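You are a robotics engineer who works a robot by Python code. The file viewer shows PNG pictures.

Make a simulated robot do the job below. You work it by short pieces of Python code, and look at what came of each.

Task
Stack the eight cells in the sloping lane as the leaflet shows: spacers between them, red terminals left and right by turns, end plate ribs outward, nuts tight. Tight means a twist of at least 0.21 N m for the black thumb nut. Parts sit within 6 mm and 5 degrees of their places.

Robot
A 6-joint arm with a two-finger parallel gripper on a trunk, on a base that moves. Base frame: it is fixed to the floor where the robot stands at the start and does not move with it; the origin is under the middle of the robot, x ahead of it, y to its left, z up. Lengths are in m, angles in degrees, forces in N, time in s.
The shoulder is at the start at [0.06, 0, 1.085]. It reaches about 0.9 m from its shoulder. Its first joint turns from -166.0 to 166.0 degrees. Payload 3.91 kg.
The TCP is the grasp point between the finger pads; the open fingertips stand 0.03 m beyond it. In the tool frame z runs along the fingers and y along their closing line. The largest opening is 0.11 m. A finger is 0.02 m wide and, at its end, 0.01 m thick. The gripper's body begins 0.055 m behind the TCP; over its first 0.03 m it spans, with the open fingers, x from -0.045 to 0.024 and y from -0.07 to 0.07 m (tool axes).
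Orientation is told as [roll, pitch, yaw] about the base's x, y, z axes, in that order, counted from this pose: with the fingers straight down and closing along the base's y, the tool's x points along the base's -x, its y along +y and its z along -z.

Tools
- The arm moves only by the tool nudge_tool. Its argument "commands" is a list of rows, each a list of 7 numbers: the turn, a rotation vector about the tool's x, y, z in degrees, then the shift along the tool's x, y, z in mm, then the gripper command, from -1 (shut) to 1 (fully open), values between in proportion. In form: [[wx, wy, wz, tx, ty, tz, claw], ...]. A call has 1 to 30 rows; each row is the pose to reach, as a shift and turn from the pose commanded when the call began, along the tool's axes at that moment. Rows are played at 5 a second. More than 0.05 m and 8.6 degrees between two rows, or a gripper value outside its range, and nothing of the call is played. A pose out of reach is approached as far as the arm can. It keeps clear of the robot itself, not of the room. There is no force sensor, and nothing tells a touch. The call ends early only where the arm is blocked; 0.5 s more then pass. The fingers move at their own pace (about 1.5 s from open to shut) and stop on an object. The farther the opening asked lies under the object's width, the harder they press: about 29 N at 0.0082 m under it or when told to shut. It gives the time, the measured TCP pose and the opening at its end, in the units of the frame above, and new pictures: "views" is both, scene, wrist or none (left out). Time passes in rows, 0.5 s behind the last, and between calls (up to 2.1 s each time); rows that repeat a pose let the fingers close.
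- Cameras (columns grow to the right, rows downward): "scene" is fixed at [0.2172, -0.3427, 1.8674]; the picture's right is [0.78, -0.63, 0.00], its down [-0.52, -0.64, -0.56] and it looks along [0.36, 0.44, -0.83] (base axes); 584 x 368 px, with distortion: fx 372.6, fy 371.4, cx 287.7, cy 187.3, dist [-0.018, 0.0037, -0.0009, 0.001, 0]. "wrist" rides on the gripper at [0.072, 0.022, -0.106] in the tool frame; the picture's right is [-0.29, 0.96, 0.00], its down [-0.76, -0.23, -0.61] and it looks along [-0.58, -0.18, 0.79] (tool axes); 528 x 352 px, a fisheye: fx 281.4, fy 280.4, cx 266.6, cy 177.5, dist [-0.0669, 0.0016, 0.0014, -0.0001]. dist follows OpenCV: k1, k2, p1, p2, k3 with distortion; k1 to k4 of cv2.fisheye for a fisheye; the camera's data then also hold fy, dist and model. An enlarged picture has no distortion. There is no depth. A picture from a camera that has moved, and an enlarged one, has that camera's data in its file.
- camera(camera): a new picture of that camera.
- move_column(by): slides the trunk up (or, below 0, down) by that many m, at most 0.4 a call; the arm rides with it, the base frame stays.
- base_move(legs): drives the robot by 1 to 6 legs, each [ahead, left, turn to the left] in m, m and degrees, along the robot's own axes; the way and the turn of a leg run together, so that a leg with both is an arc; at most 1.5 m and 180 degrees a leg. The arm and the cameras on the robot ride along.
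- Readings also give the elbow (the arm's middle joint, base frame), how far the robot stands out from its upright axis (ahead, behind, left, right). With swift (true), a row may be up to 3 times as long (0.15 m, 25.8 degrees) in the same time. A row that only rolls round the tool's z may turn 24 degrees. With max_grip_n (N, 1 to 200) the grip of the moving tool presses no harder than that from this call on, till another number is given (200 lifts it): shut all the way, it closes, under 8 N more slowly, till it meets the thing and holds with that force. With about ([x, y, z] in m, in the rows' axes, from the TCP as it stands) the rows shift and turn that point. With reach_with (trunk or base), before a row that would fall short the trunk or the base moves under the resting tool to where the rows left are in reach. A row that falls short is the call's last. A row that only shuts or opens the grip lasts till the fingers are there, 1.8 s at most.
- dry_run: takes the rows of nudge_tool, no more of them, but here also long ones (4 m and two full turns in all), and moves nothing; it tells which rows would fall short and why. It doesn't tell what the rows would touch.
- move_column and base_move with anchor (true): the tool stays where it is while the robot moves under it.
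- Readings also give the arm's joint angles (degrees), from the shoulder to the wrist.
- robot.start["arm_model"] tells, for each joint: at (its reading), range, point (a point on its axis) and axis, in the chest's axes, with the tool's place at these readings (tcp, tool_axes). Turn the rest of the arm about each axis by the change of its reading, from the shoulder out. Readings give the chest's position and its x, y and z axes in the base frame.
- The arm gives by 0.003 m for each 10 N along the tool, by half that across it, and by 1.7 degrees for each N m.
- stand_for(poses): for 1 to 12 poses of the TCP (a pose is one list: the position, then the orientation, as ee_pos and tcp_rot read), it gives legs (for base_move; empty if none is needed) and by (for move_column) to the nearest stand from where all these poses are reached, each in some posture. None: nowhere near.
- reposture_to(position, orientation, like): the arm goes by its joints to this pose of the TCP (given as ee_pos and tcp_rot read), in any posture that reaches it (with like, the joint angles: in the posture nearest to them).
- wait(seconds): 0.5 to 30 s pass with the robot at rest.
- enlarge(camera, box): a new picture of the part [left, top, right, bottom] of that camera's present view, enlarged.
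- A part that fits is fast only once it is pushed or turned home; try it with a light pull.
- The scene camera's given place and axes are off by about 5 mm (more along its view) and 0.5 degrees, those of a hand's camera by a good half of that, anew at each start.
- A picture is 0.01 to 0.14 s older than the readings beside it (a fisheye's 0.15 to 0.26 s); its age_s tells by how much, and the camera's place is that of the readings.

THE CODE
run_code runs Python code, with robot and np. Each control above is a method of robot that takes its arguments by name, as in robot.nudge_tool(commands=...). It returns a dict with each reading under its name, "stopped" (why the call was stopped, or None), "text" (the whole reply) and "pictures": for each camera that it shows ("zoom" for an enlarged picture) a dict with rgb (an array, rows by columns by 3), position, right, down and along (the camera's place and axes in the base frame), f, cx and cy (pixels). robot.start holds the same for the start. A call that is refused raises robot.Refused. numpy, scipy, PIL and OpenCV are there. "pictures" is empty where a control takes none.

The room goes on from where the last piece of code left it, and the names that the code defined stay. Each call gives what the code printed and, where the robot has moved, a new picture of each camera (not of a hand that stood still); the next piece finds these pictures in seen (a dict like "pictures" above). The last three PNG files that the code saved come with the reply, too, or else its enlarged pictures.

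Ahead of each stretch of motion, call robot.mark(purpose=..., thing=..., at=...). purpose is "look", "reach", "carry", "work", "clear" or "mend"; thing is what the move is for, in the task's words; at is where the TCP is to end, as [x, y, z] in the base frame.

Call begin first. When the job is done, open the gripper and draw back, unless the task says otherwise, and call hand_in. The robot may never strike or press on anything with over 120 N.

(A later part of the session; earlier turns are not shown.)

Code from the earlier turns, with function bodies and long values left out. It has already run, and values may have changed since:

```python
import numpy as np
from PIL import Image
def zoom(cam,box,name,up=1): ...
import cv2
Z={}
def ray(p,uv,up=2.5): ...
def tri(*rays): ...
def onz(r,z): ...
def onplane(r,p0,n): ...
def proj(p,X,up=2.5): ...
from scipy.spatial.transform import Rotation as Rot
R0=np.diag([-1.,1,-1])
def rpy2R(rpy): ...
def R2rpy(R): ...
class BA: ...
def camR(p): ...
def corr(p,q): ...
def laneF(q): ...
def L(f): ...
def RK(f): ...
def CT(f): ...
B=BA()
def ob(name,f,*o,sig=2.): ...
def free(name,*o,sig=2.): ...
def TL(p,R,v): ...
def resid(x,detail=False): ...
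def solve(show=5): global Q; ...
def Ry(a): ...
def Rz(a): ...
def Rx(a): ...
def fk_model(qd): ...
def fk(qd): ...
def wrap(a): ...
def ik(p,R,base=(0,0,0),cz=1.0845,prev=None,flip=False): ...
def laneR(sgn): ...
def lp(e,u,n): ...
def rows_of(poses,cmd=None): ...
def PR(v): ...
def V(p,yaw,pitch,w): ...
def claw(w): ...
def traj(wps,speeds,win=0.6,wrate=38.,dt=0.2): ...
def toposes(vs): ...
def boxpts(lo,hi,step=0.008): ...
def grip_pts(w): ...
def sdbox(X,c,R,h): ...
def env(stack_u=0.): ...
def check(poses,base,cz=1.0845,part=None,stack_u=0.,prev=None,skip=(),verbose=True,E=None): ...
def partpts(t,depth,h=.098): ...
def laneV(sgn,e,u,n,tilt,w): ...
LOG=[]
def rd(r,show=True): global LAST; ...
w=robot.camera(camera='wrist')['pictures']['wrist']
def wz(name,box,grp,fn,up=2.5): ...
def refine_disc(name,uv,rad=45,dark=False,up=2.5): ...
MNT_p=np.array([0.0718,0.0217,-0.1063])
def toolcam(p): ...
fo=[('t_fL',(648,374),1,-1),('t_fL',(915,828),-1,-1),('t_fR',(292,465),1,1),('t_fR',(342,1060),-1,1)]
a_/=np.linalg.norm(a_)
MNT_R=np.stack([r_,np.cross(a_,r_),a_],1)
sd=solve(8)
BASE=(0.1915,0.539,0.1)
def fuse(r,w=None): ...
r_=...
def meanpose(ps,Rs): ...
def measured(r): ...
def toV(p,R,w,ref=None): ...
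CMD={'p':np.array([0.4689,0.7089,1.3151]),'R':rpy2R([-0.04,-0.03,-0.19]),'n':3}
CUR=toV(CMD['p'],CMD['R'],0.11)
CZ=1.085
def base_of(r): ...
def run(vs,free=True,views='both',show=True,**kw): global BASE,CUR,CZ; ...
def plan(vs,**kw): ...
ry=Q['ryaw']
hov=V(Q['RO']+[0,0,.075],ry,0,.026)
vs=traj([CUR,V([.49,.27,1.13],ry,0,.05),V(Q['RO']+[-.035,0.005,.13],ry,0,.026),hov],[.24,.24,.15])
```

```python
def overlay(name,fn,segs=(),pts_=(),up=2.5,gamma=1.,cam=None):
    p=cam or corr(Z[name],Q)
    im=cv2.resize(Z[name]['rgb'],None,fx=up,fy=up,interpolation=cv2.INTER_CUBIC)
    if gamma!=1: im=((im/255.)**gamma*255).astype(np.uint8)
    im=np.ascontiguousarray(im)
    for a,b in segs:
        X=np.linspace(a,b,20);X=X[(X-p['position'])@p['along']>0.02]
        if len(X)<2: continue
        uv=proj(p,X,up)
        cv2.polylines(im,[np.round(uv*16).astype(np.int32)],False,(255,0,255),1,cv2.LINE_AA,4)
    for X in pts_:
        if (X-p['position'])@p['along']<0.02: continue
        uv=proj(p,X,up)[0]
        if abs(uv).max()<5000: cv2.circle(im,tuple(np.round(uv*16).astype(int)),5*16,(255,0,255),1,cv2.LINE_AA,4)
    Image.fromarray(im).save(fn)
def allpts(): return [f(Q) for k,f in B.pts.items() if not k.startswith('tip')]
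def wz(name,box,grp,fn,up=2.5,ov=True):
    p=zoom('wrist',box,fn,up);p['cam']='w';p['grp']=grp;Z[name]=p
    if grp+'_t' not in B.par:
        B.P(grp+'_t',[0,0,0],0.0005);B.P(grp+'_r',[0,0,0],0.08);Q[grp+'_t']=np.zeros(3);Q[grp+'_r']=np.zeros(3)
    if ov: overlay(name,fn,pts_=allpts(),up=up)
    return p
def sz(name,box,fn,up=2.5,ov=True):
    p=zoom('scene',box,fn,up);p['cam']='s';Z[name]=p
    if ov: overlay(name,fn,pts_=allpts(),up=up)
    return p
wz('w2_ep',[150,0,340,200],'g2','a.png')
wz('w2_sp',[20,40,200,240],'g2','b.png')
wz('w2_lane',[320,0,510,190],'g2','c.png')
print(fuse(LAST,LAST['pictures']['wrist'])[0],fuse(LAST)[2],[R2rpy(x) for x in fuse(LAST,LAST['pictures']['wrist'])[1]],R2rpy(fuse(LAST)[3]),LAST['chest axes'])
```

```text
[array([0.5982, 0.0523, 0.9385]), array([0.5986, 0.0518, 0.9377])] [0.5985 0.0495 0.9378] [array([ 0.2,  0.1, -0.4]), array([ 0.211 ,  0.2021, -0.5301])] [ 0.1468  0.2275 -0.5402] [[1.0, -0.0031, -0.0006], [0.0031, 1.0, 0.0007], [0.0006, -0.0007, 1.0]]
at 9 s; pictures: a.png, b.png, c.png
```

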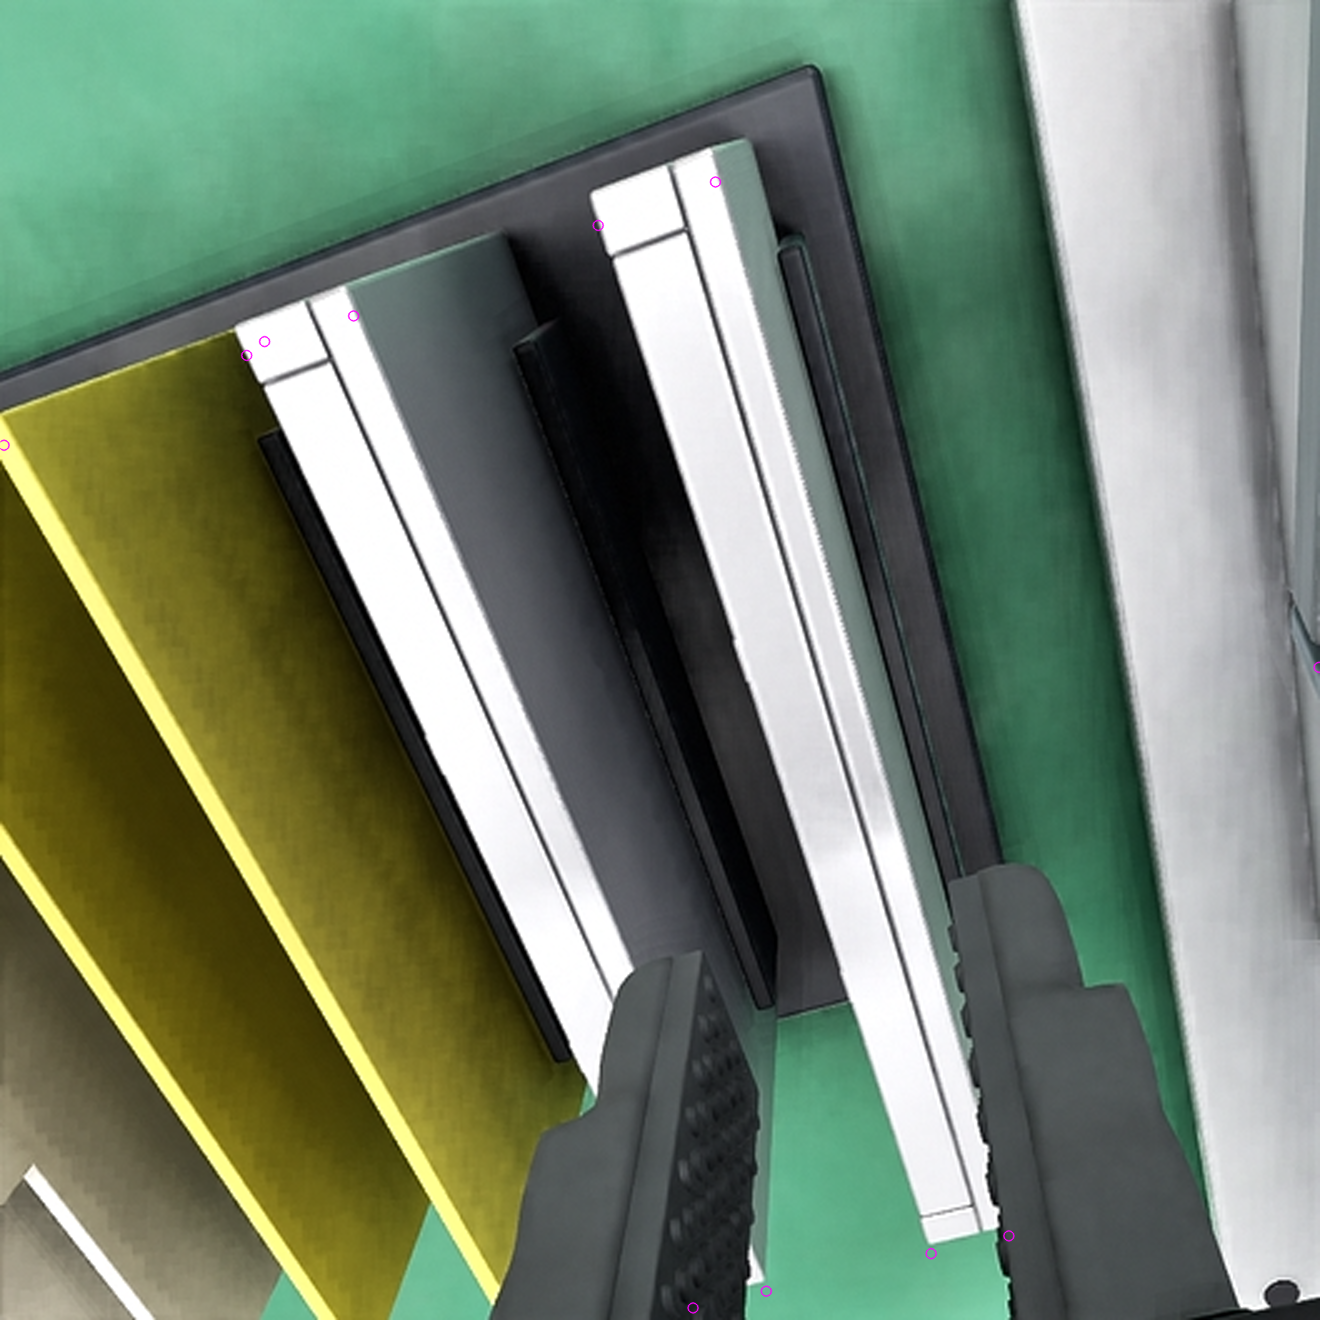

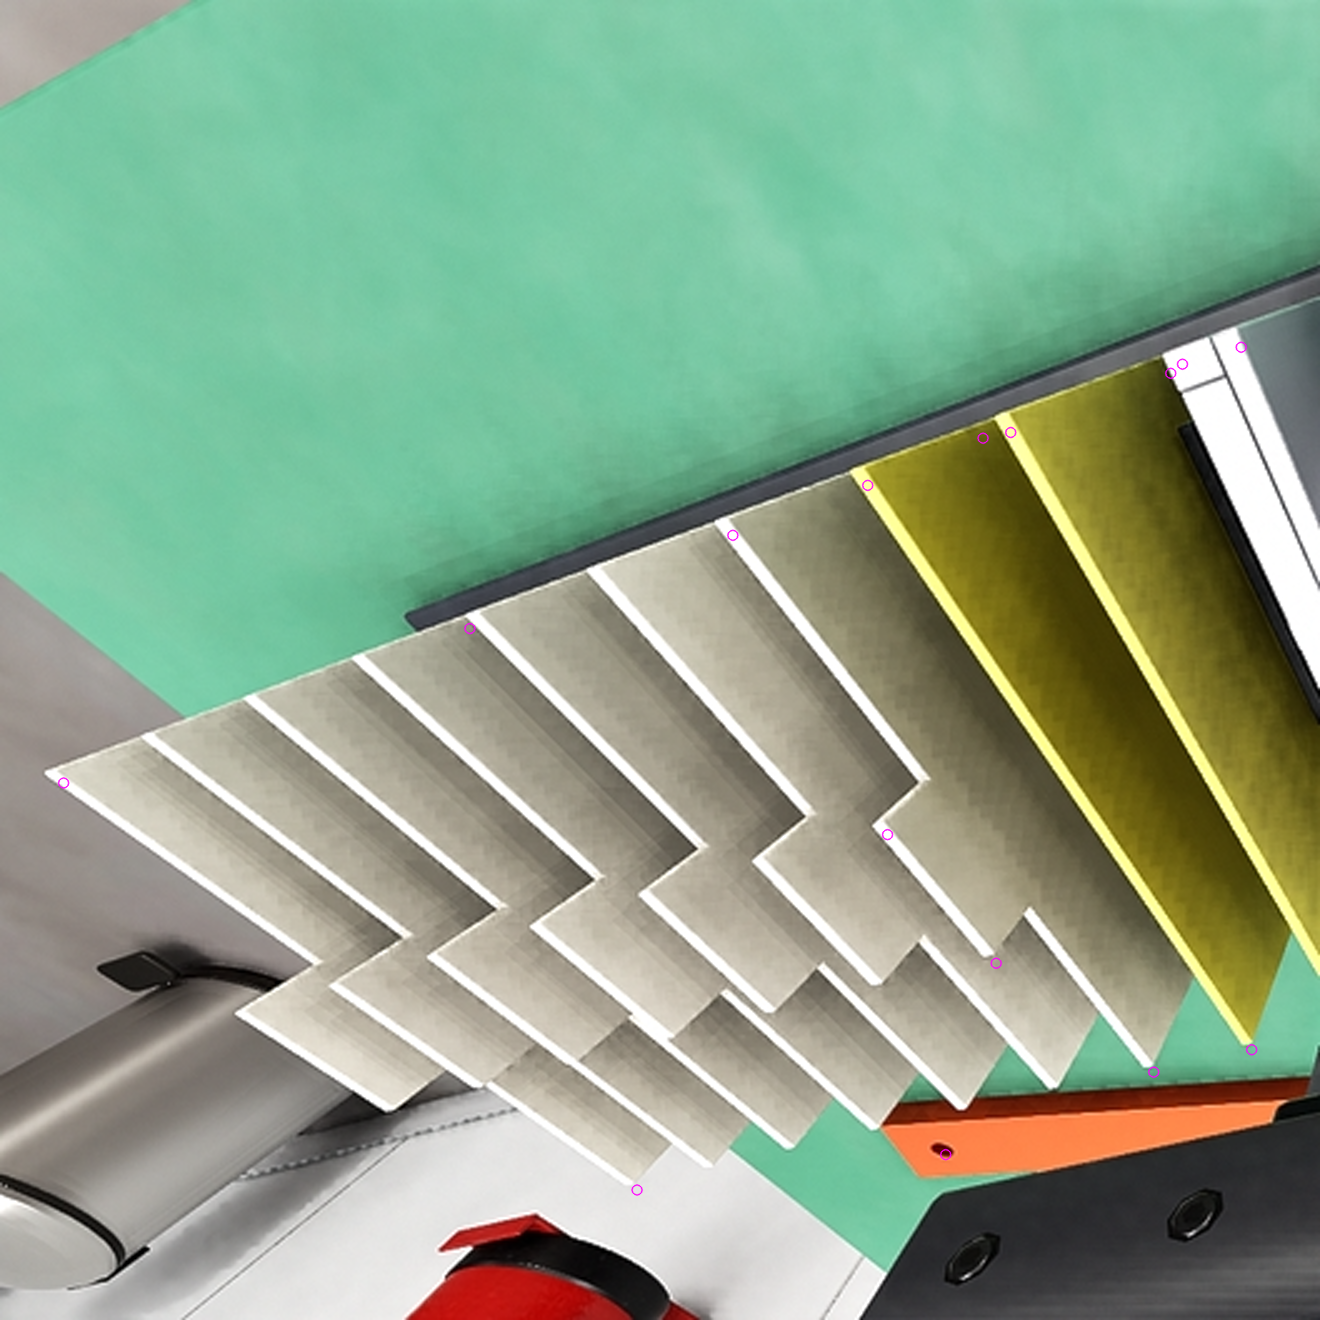

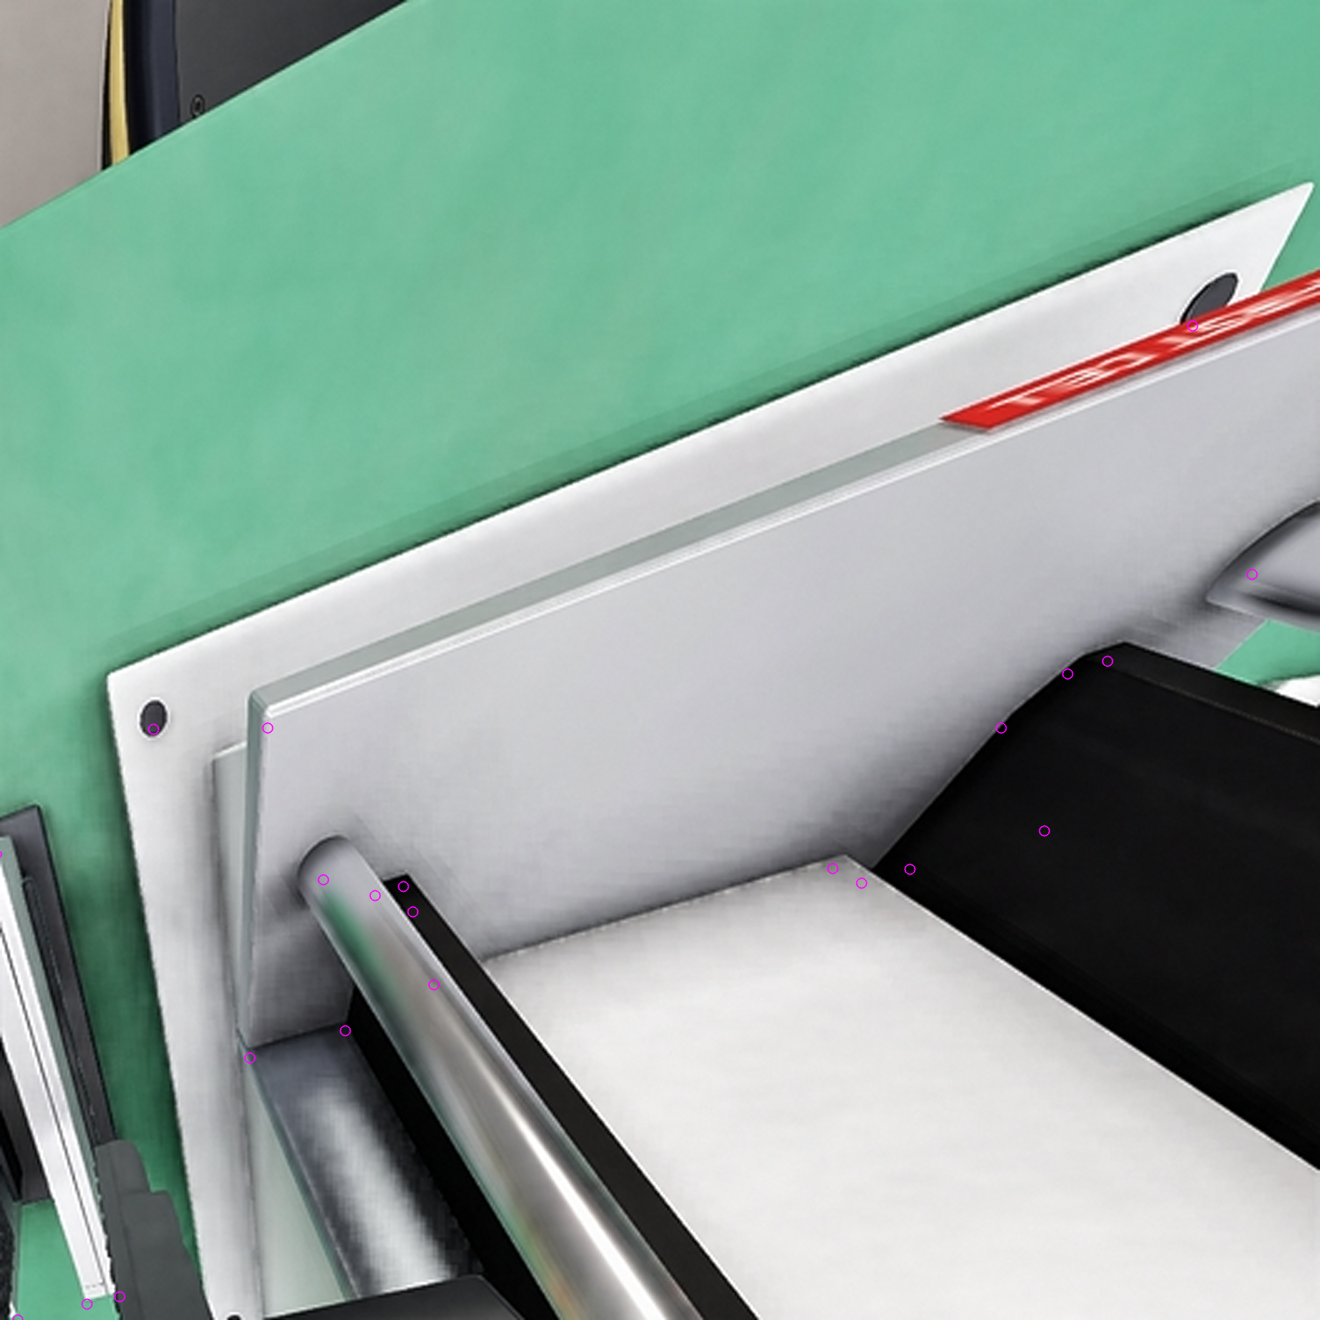

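```python
for nm,uv in dict(ep1nr=(590,193),ep1nl=(712,148),ep1fr=(928,1244),ep2nr=(235,327),ep2nl=(347,286),ep2fl=(764,1282)).items(): ob(nm,None,('w2_ep',uv),sig=3)
for nm,uv in dict(y1n=(1001,415),y2n=(856,470),s1n=(720,520),s7n=(49,772),s1tn=(878,823),s1tf=(988,957),s1f=(1149,1066),y2f=(1247,1044),s7f=(630,1184),barh2=(941,1150),ep2nr=(1162,354),ep2nl=(1236,328)).items(): ob(nm,None,('w2_sp',uv),sig=2.5)
for nm,uv in dict(screwFR=(153,718),screwFL=(1210,299),footFR=(266,717),whiteBL=(845,855),gRbc=(408,875),gLbo=(1127,641),gLbc=(1083,655),footBR=(248,1047)).items(): ob(nm,None,('w2_lane',uv),sig=3)
sd=solve(6)
def showQ(ks=['s_t','s_r','w_t','w_r','O','slope','lyaw','RO','ryaw','CO','cyaw','pw','pt','ph','ry','gi','rw','rn','rs','rl','g0_r','g1_r','g2_r','g2_t']):
    for k in ks: print(k,np.round(Q[k],4),'+-',np.round(sd[k],4))
showQ()
```

```text
cost 51.75083754765017 460
  res rodRb lane_mid [-2.8  5.3]
  res rodRb w_lane [-0.7 -7.9]
  res gLti rodL [ 6.1 -1. ]
  res tip-1-1 t_fL [1.  7.1]
  res tip-11 t_fR [-3.9 -5.7]
s_t [-0.0036 -0.001   0.0051] +- [0.0015 0.0012 0.0014]
s_r [-0.3002 -0.0169  0.1816] +- [0.0525 0.0738 0.063 ]
w_t [-0.003  -0.0007 -0.0026] +- [0.0002 0.0004 0.0009]
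w_r [ 0.1275 -0.0037 -0.1109] +- [0.0781 0.0649 0.0654]
O [0.6067 0.2524 0.8144] +- [0.0008 0.0005 0.0011]
slope 24.2777 +- 0.0876
lyaw -0.7954 +- 0.0888
RO [0.5972 0.0527 0.8643] +- [0.0008 0.0005 0.0011]
ryaw -0.7666 +- 0.082
CO [0.7368 0.6733 0.8688] +- [0.0009 0.0006 0.0011]
cyaw -10.1146 +- 0.0739
pw 0.0735 +- 0.0001
pt 0.0133 +- 0.0002
ph 0.0964 +- 0.0008
ry [-0.0418 -0.0797 -0.1096 -0.1394] +- [0.0002 0.0003 0.0003 0.0003]
gi 0.075 +- 0.0002
rw 0.1048 +- 0.0002
rn 0.0514 +- 0.0004
rs 0.2703 +- 0.0005
rl 0.2971 +- 0.0005
g0_r [ 0.0854 -0.0205  0.0085] +- [0.0562 0.0601 0.0484]
g1_r [-0.0118  0.0712 -0.0208] +- [0.055  0.0662 0.0492]
g2_r [-0.0293 -0.0421 -0.0363] +- [0.0577 0.0718 0.0557]
g2_t [ 0.0006  0.0001 -0.0001] +- [0.0005 0.0004 0.0004]
at 9 s; pictures: none, as the robot has not moved
```

```python
ry=Q['ryaw']
g=V(Q['RO']+[0,0,.010],ry,0,.026)
vs=traj([CUR,V(Q['RO']+[0,0,.05],ry,0,.026),g],[.1,.07],win=0.5)
c=g.copy();c[5]=0
r=run(vs+[g,c],free=False)
wz('w3_ep',[170,0,340,230],'g3','a.png')
```

```text
t 10.7 p [0.5982 0.0509 0.8745] err mm [ 0.9 -1.8  0.2] deg [-0.09 -0.09 -0.27] w 0.0134 q [54.4, 64.5, 0.0, 54.3, 0.1, 61.1, -53.6] cz 1.0842 stopped None
at 11 s; pictures: scene, wrist, a.png
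```

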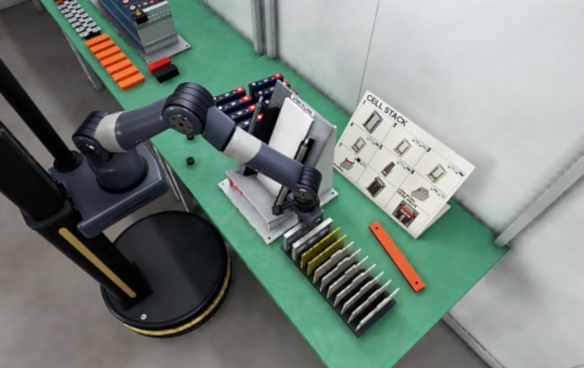

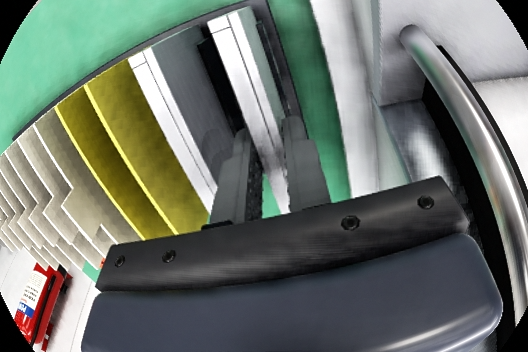

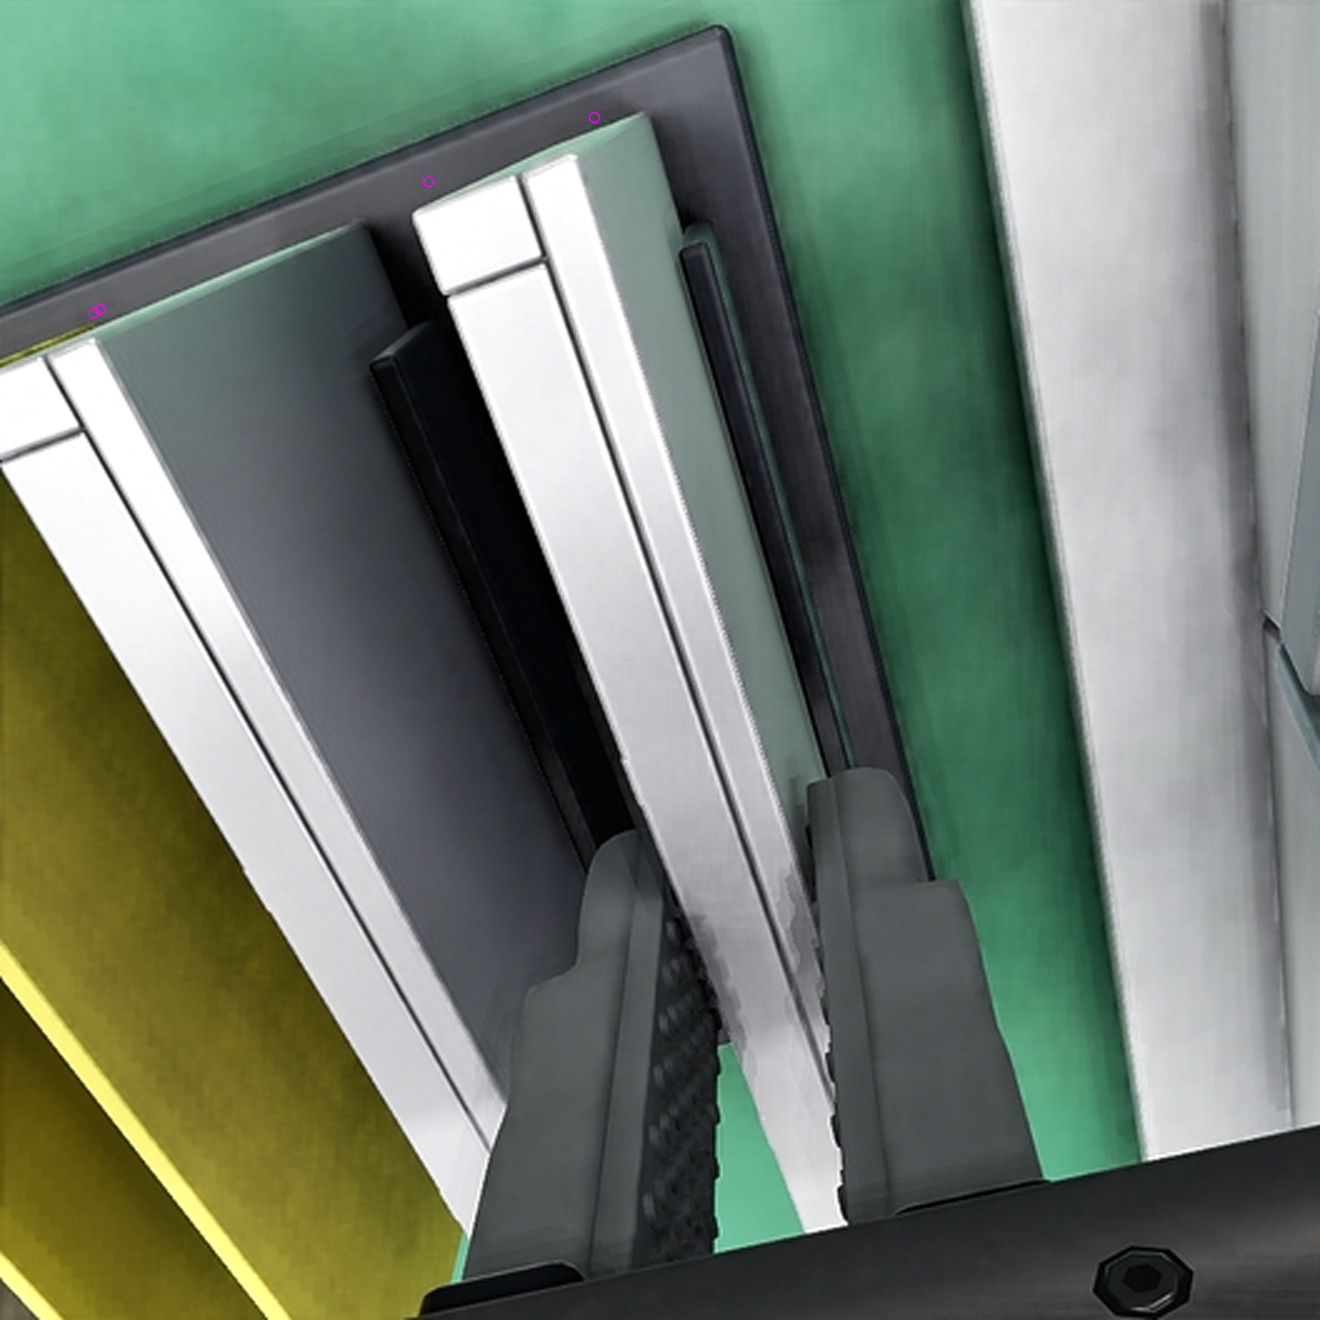

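```python
ps,Rs,pj,Rj=fuse(LAST,LAST['pictures']['wrist']);print(ps,pj,[R2rpy(x) for x in Rs],R2rpy(Rj),LAST['chest position'],LAST['chest axes'],LAST['elbow'])
print(CMD['p'],R2rpy(CMD['R']))
print(Z['w3_ep']['position'],LAST['pictures']['wrist']['position'],seen['wrist']['position'])
for nm,uv in dict(ep1nr=(411,215),ep1nl=(576,153),ep2nl=(97,337)).items(): ob(nm,None,('w3_ep',uv),sig=3)
wz('w3_lane',[330,0,520,190],'g3','a.png')
wz('w3_sp',[0,50,180,260],'g3','b.png')
```

```text
[array([0.5982, 0.0521, 0.8749]), array([0.5987, 0.0504, 0.8743])] [0.5976 0.0503 0.8744] [array([-0.1, -0.1, -1. ]), array([-0.1685, -0.0862, -1.0882])] [ 0.0168 -0.0947 -1.0259] [0.192, 0.5364, 1.0842] [[1.0, -0.0031, -0.0006], [0.0031, 1.0, 0.0008], [0.0006, -0.0008, 1.0]] [0.4335, 0.2822, 1.2695]
[0.5972 0.0527 0.8743] [ 0.      0.     -0.7666]
[0.5272 0.0738 0.9804] [0.5272 0.0738 0.9804] [0.5272 0.0738 0.9804]
at 11 s; pictures: a.png, b.png
```

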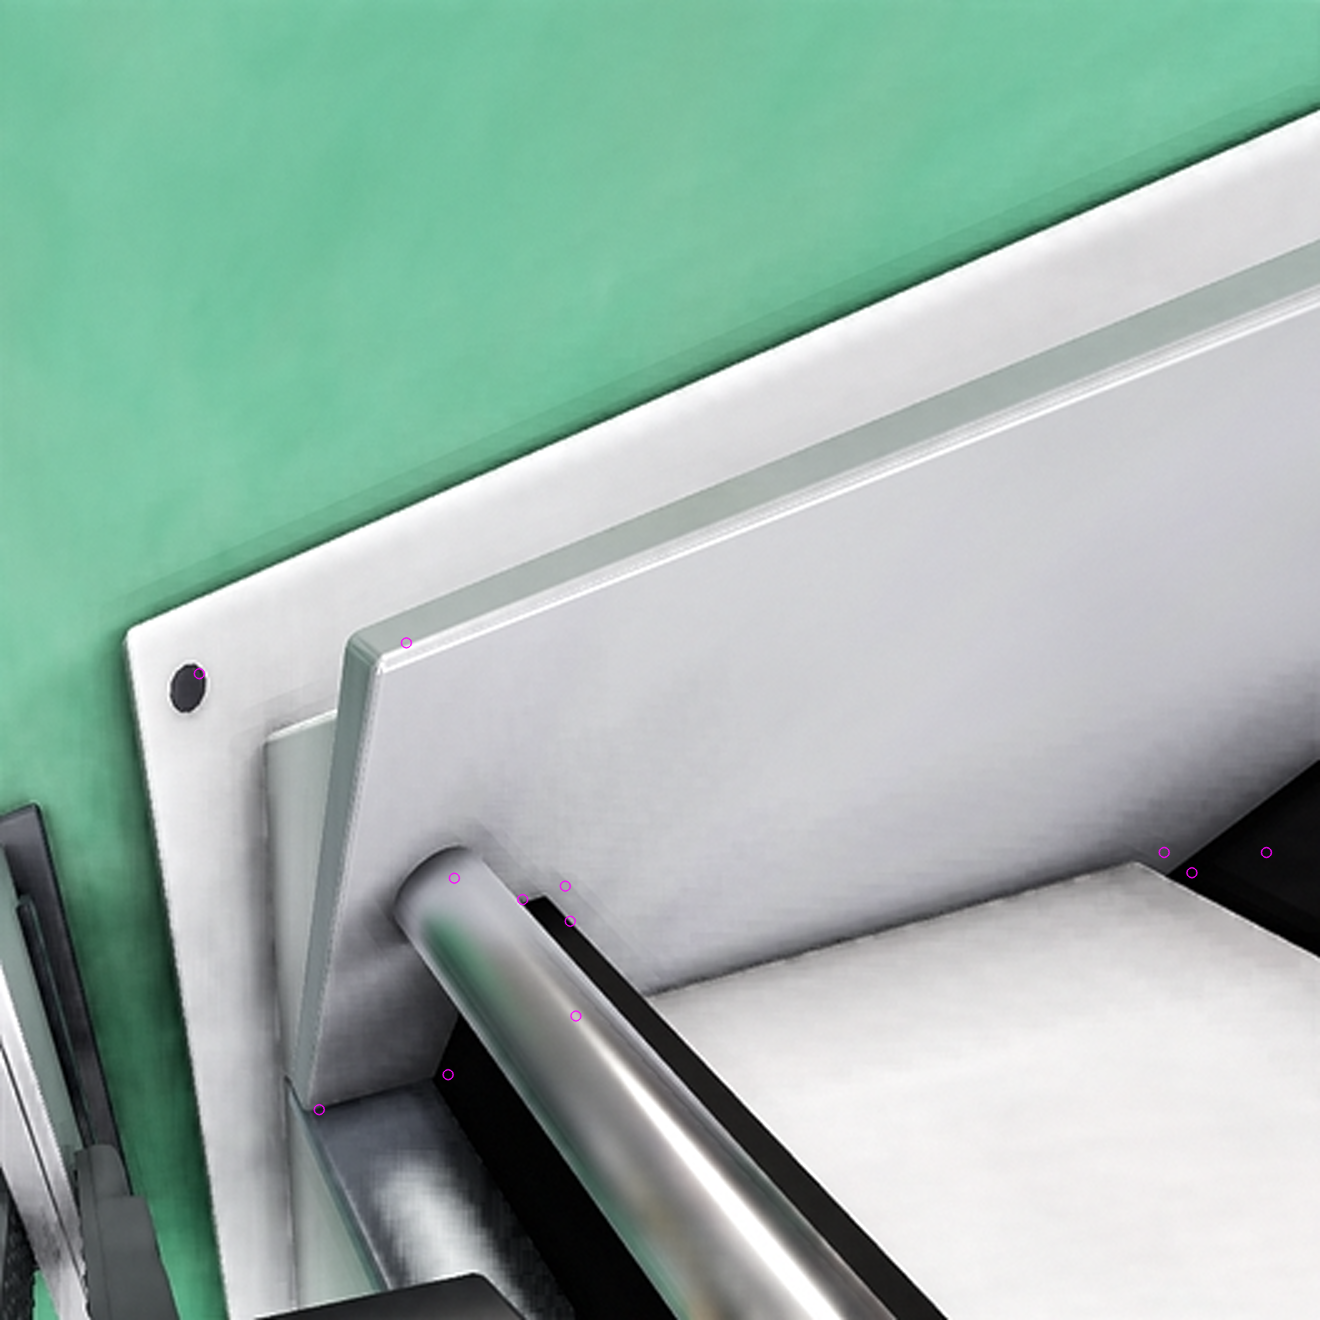

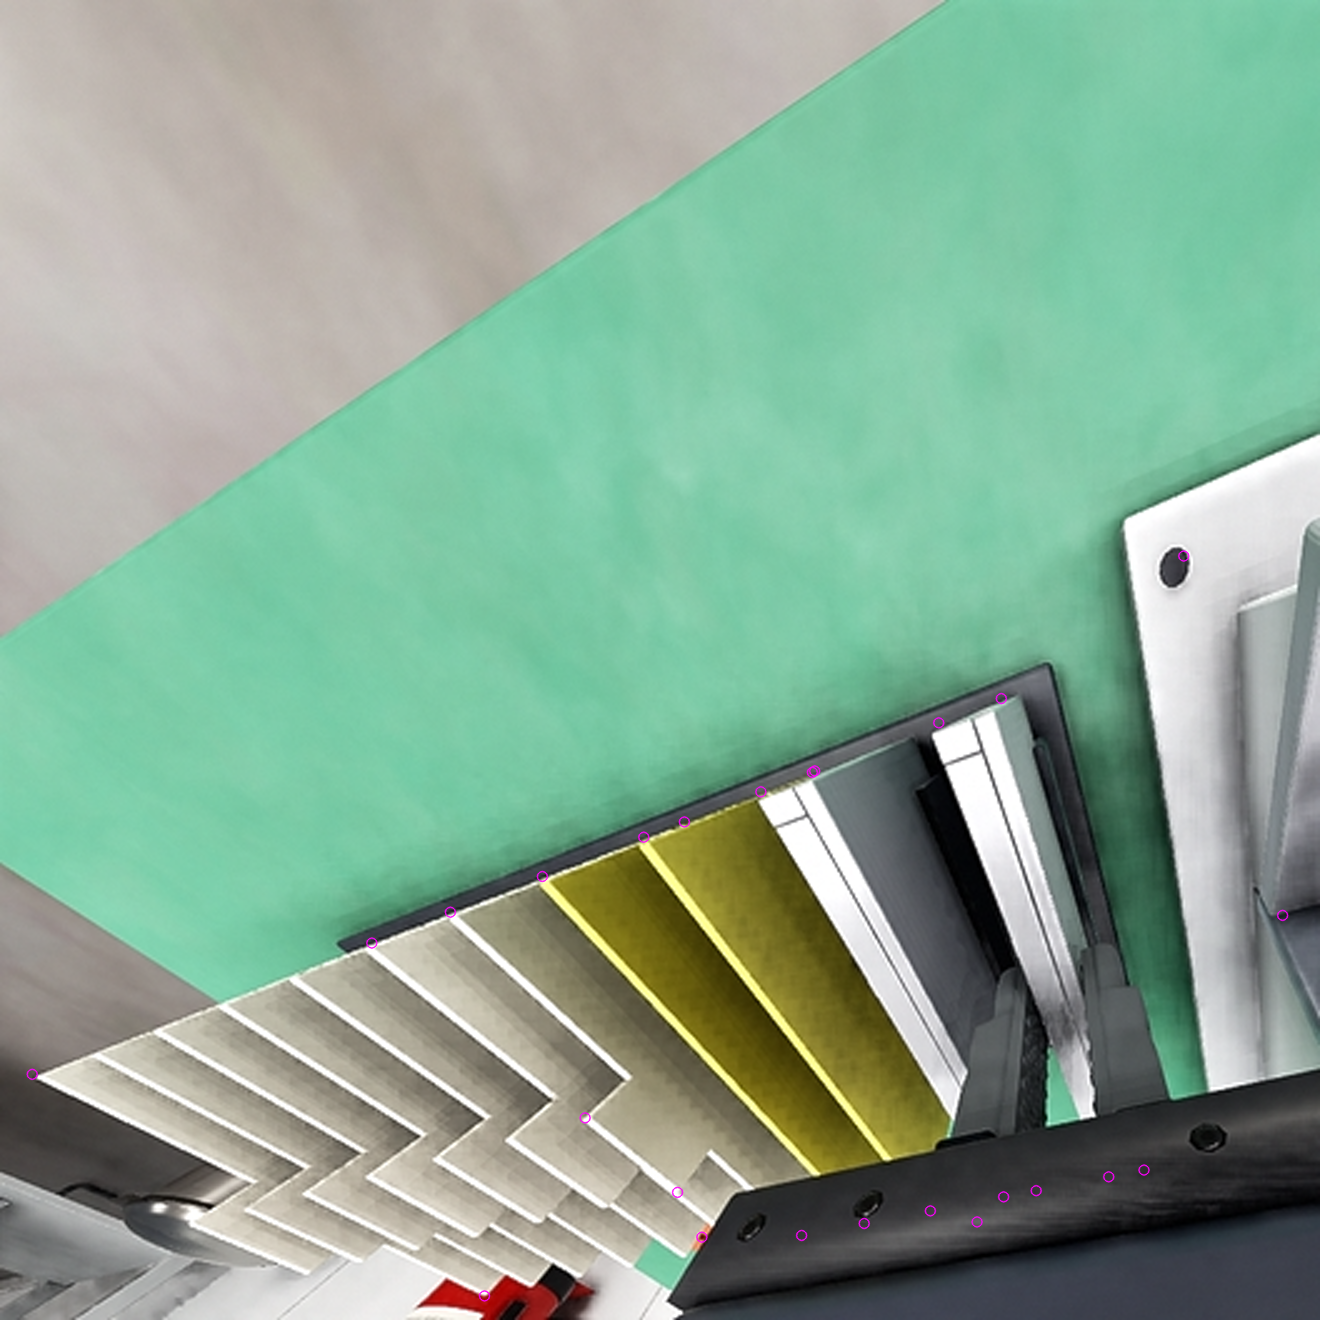

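```python
def setprior(grp,r,w,st=0.0006,sr=0.06):
    ps,Rs,pj,Rj=fuse(r,w);p,R=meanpose(ps+[pj],Rs+[Rj])
    B.pri[grp+'_t']=(p+R@MNT_p-w['position'],st)
    B.pri[grp+'_r']=(np.degrees(Rot.from_matrix(R@Rs[1].T).as_rotvec()),sr)
    GR[grp]=w
GR={}
setprior('g0',robot.start,robot.start['pictures']['wrist']);setprior('g1',LOG[0],Z['w1_cells']);setprior('g2',LOG[1],Z['w2_ep']);setprior('g3',LOG[2],Z['w3_ep'])
for nm,uv in dict(screwFR=(188,688),footFR=(379,669),whiteBL=(1136,862),gRbc=(547,896),footBR=(308,1111),gRbob=(432,1080)).items(): ob(nm,None,('w3_lane',uv),sig=3)
for nm,uv in dict(ep2nr=(758,799),y1n=(642,843),y2n=(542,879),s1n=(451,914),s7n=(33,1075),s1tn=(586,1120),s1tf=(680,1195)).items(): ob(nm,None,('w3_sp',uv),sig=2.5)
B.obs[:]=[o for o in B.obs if not(o[0].startswith('ep1') and o[1]=='w3_ep')]
sd=solve(6);showQ();showQ(['g3_t','g3_r','cp','cq','rp','ct'])
def toolpose(grp):
    w=GR[grp];R=Rot.from_rotvec(np.radians(Q[grp+'_r'])).as_matrix()@camR(w)@MNT_R.T
    return w['position']+Q[grp+'_t']-R@MNT_p,R
for g_ in ['g2','g3']: p,R=toolpose(g_);print(g_,p,R2rpy(R),p-Q['RO'])
c=corr(toolcam(Z['w3_ep']),Q)
for uv in [(411,215),(576,153)]: print(1000*onz(ray(c,uv),0.0100))
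```

```text
cost 63.81816327125707 494
  res rodRb lane_mid [-2.9  5.4]
  res rodRb w_lane [-0.9 -8. ]
  res gLti rodL [ 6.2 -1. ]
  res tip-1-1 t_fL [1.2 7. ]
  res tip-11 t_fR [-3.8 -5.8]
s_t [-0.0034 -0.0006  0.0035] +- [0.0015 0.0012 0.0014]
s_r [-0.3049  0.0223  0.1816] +- [0.0519 0.0723 0.0601]
w_t [-0.0029 -0.0009 -0.0026] +- [0.0002 0.0004 0.0009]
w_r [ 0.0899 -0.0541 -0.1129] +- [0.0676 0.0538 0.0613]
O [0.6073 0.2518 0.8135] +- [0.0007 0.0004 0.0011]
slope 24.2407 +- 0.0856
lyaw -0.805 +- 0.0847
RO [0.5979 0.0518 0.8636] +- [0.0007 0.0005 0.0011]
ryaw -0.8163 +- 0.0781
CO [0.7379 0.6734 0.868 ] +- [0.0009 0.0006 0.0011]
cyaw -10.1291 +- 0.0718
pw 0.0736 +- 0.0001
pt 0.0134 +- 0.0002
ph 0.0965 +- 0.0008
ry [-0.0418 -0.0799 -0.1098 -0.1396] +- [0.0002 0.0003 0.0003 0.0003]
gi 0.0751 +- 0.0002
rw 0.105 +- 0.0002
rn 0.0513 +- 0.0004
rs 0.2709 +- 0.0005
rl 0.2978 +- 0.0005
g0_r [ 0.0881 -0.0358 -0.0043] +- [0.0412 0.048  0.0381]
g1_r [ 0.0247  0.0444 -0.0053] +- [0.0425 0.0503 0.0388]
g2_r [-0.0287 -0.0513 -0.0236] +- [0.0442 0.0564 0.0457]
g2_t [ 0.001  -0.0007 -0.0004] +- [0.0005 0.0004 0.0005]
g3_t [-0.0009  0.001   0.0007] +- [0.0005 0.0005 0.0005]
g3_r [ 0.1352 -0.009   0.0776] +- [0.0537 0.058  0.0495]
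cp 0.058 +- 0.0001
cq 0.1699 +- 0.0003
rp 0.03 +- 0.0001
ct 0.054 +- 0.0001
g2 [0.5997 0.051  0.9373] [ 0.1828  0.1506 -0.5538] [ 0.0018 -0.0008  0.0737]
g3 [0.5978 0.0517 0.875 ] [-0.0332 -0.0927 -1.0108] [-0.0001 -0.0001  0.0114]
[73.4302 -6.8904 10.    ]
[73.4243  6.5455 10.    ]
at 11 s; pictures: none, as the robot has not moved
```

```python
def placeV(sgn,h,t,Lz,tilt,gap,back,w,e=0.):
    """part of thickness t whose bottom is Lz beyond the TCP; its lower back edge gap above height h, its back edge `back` off the lane floor"""
    th=np.radians(tilt)
    return laneV(sgn,e,h+gap+Lz*np.sin(th)+t/2*np.cos(th),back+Lz*np.cos(th)+t/2*np.sin(th),tilt,w)
def envx(stack_u=0.,rack_from=None,rack_to=None):
    E=env(stack_u);Rr=Rz(Q['ryaw'])
    if rack_from is not None:
        y1=rack_from;y0=-.325 if rack_to is None else rack_to
        E['rack']=(Q['RO']+Rr@[0,(y0+y1)/2,-.04],Rr,np.array([.074,(y1-y0)/2,.058]))
    return E
T_EP=.0135;Lz=.1085
g=CUR.copy();p=g[:3]
pre=placeV(1,0,T_EP,Lz,8,.018,.055,0)
out=placeV(1,0,T_EP,Lz,8,.05,.088,0)
vs=traj([g,V(p+[0,0,.04],ry,0,0),V(p+[-.04,0,.115],ry-8,-3,0),V([.475,.14,1.005],-50,-26,0),out,pre],[.12,.2,.22,.22,.12])
qs=plan(vs,part=partpts(T_EP,.0186,.097),E=envx(0,-.035));print(qs[-1].round(0))
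```

```text
rows 22 qmin [ 54.  35.   0.  55.   0.  56. -75.] qmax [ 82.  64.   0. 122.  92.  75. -32.] dqmax [ 2.  4.  0.  6. 11.  4.  9.]
  near: {'fingers/rack': (np.float64(21.9), 0), 'body/back': (np.float64(23.8), 0), 'body/rod-1': (np.float64(16.2), 0), 'body/gusset': (np.float64(19.2), 0), 'part/table': (np.float64(7.7), 0), 'part/rack': (np.float64(25.4), 4), 'part/rod-1': (np.float64(16.3), 13), 'part/foot': (np.float64(18.0), 21), 'part/rail1': (np.float64(14.1), 21), 'part/rod1': (np.float64(23.0), 21), 'part/rail-1': (np.float64(14.1), 21)}
  dry: every row is in reach
[ 80.  46.   0. 122.  92.  56. -75.]
at 11 s; pictures: scene, wrist
```

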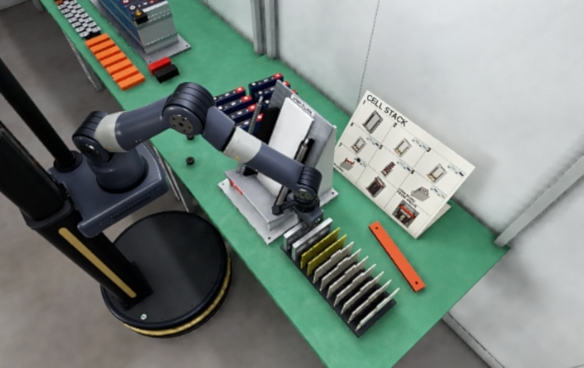

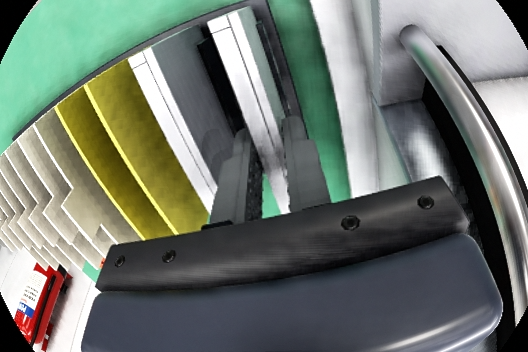

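```python
fin=placeV(1,0,T_EP,Lz,8,.003,0,0)
robot.mark(purpose='carry',thing='first end plate',at=[float(v) for v in fin[:3]])
r=run(vs)
def wz(name,box,grp,fn,up=2.5,ov=True):
    p=zoom('wrist',box,fn,up);p['cam']='w';p['grp']=grp;Z[name]=p
    if grp+'_t' not in B.par:
        B.P(grp+'_t',[0,0,0],0.0005);B.P(grp+'_r',[0,0,0],0.08);setprior(grp,LAST,p)
        for s in('_t','_r'): B.par[grp+s]=B.pri[grp+s][0].copy();Q[grp+s]=B.par[grp+s].copy()
    if ov: overlay(name,fn,pts_=allpts(),up=up)
    return p
wz('w4_a',[130,0,400,230],'g4','a.png')
sz('s4',[205,140,305,240],'b.png')
```

```text
t 15.4 p [0.4749 0.2537 0.9167] err mm [ 0.2  0.1 -0.2] deg [-0.13  0.12 -0.1 ] w 0.0133 q [79.7, 45.7, 0.0, 121.3, 92.7, 56.1, -74.8] cz 1.0848 stopped None
at 15 s; pictures: scene, wrist, a.png, b.png
```

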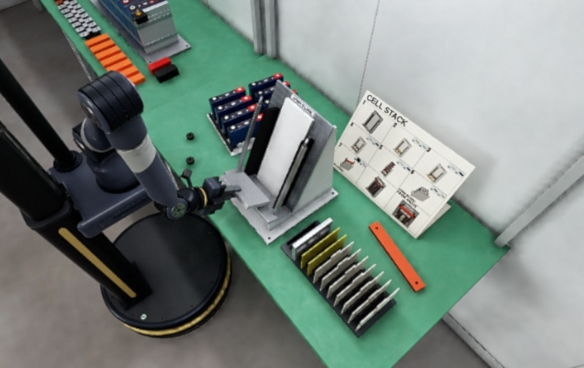

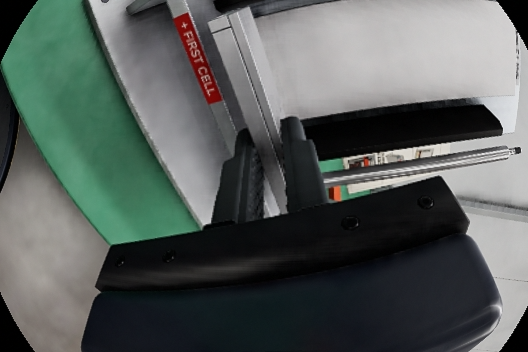

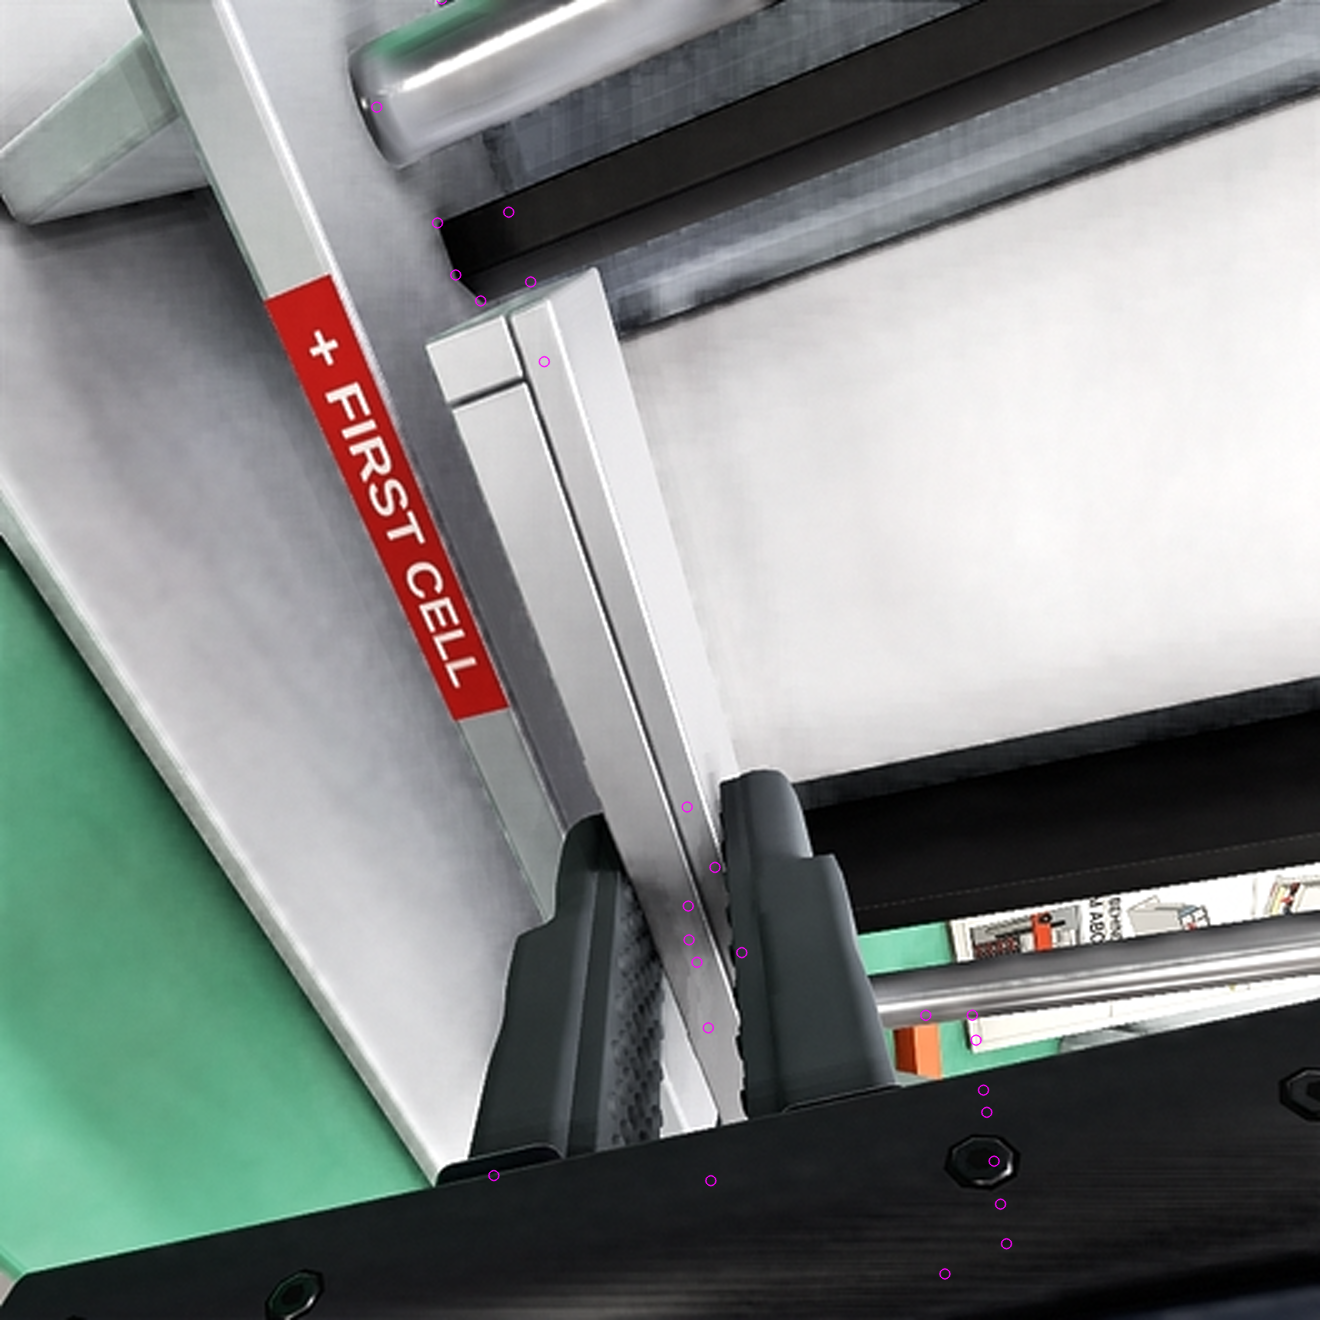

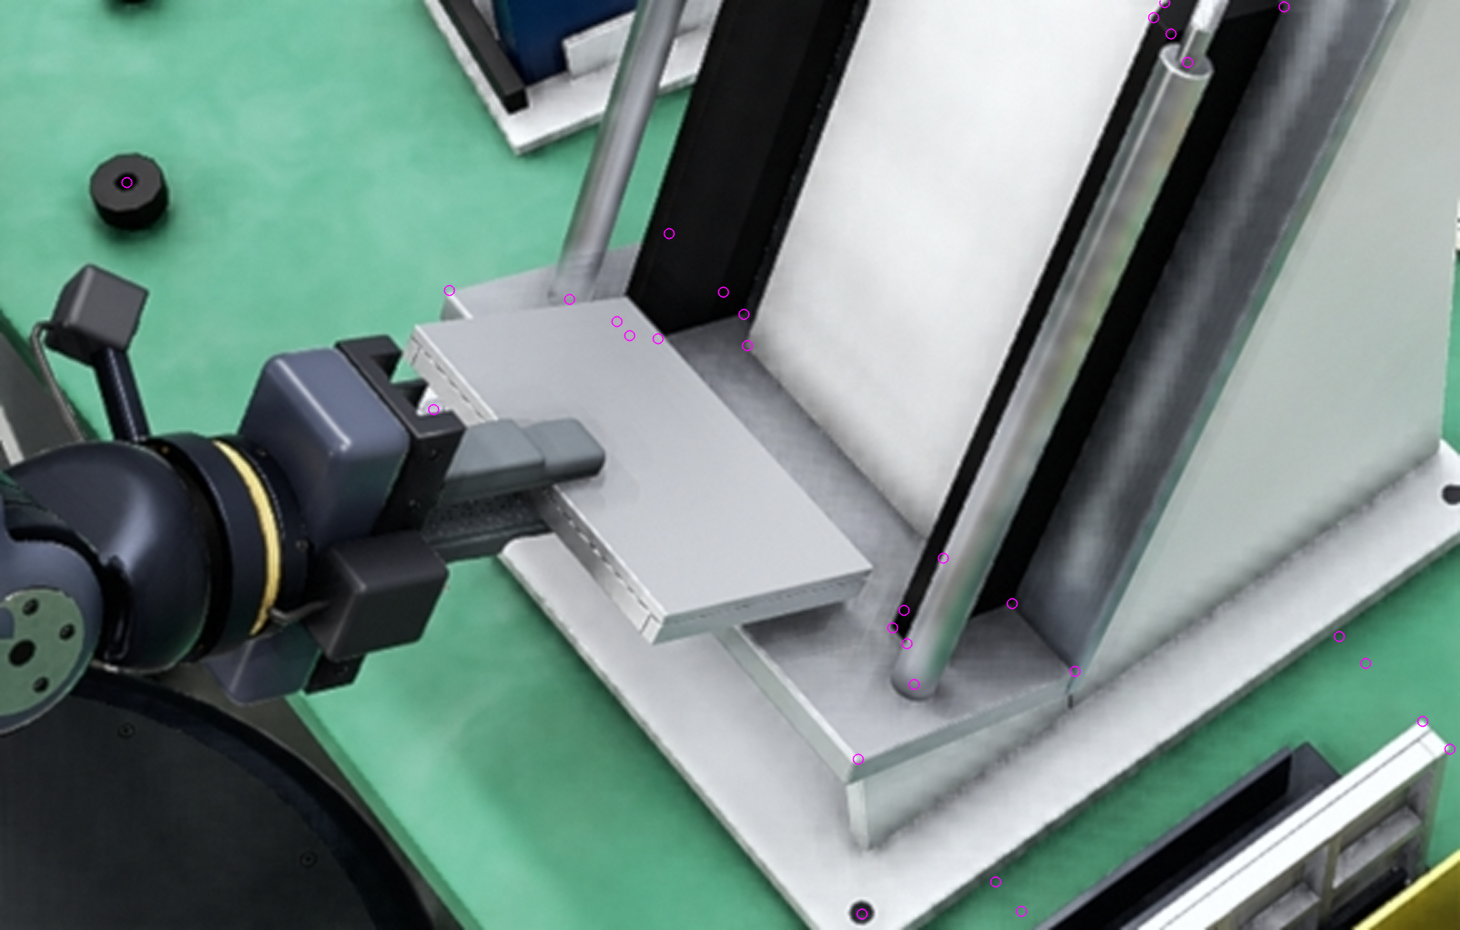

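```python
wz('w4_b',[420,20,528,190],'g4','a.png')
wz('w4_c',[110,0,290,70],'g4','b.png')
def tolane(X):
    O,A=laneF(Q);return 1000*(np.array(X)-O)@A
def cray(name,uv): return ray(corr(Z[name],Q),uv)
for a,b in [((413,328),(549,299)),((628,296),(596,267))]:
    X,e=tri(cray('s4',a),cray('w4_a',b));print(tolane(X),e)
pt,Rt=toolpose('g4')
for uv in [(413,328),(628,296),(662,616),(872,569)]:
    X=onplane(cray('s4',uv),pt+Rt[:,1]*T_EP/2,Rt[:,1]);print('lane',tolane(X).round(1),'tool',(1000*Rt.T@(X-pt)).round(1))
```

```text
[ 72.8244  44.3233 153.058 ] [np.float64(0.8), np.float64(0.8)]
[73.5726 29.5217 55.7453] [np.float64(0.2), np.float64(0.2)]
lane [ 71.   45.2 154.4] tool [71.   6.8  7.7]
lane [71.6 31.4 57.7] tool [ 71.8   6.8 105.3]
lane [-74.6  45.3 154. ] tool [-74.7   6.7   8.5]
lane [-75.8  31.8  59.4] tool [-75.6   6.7 104.1]
at 15 s; pictures: a.png, b.png
```

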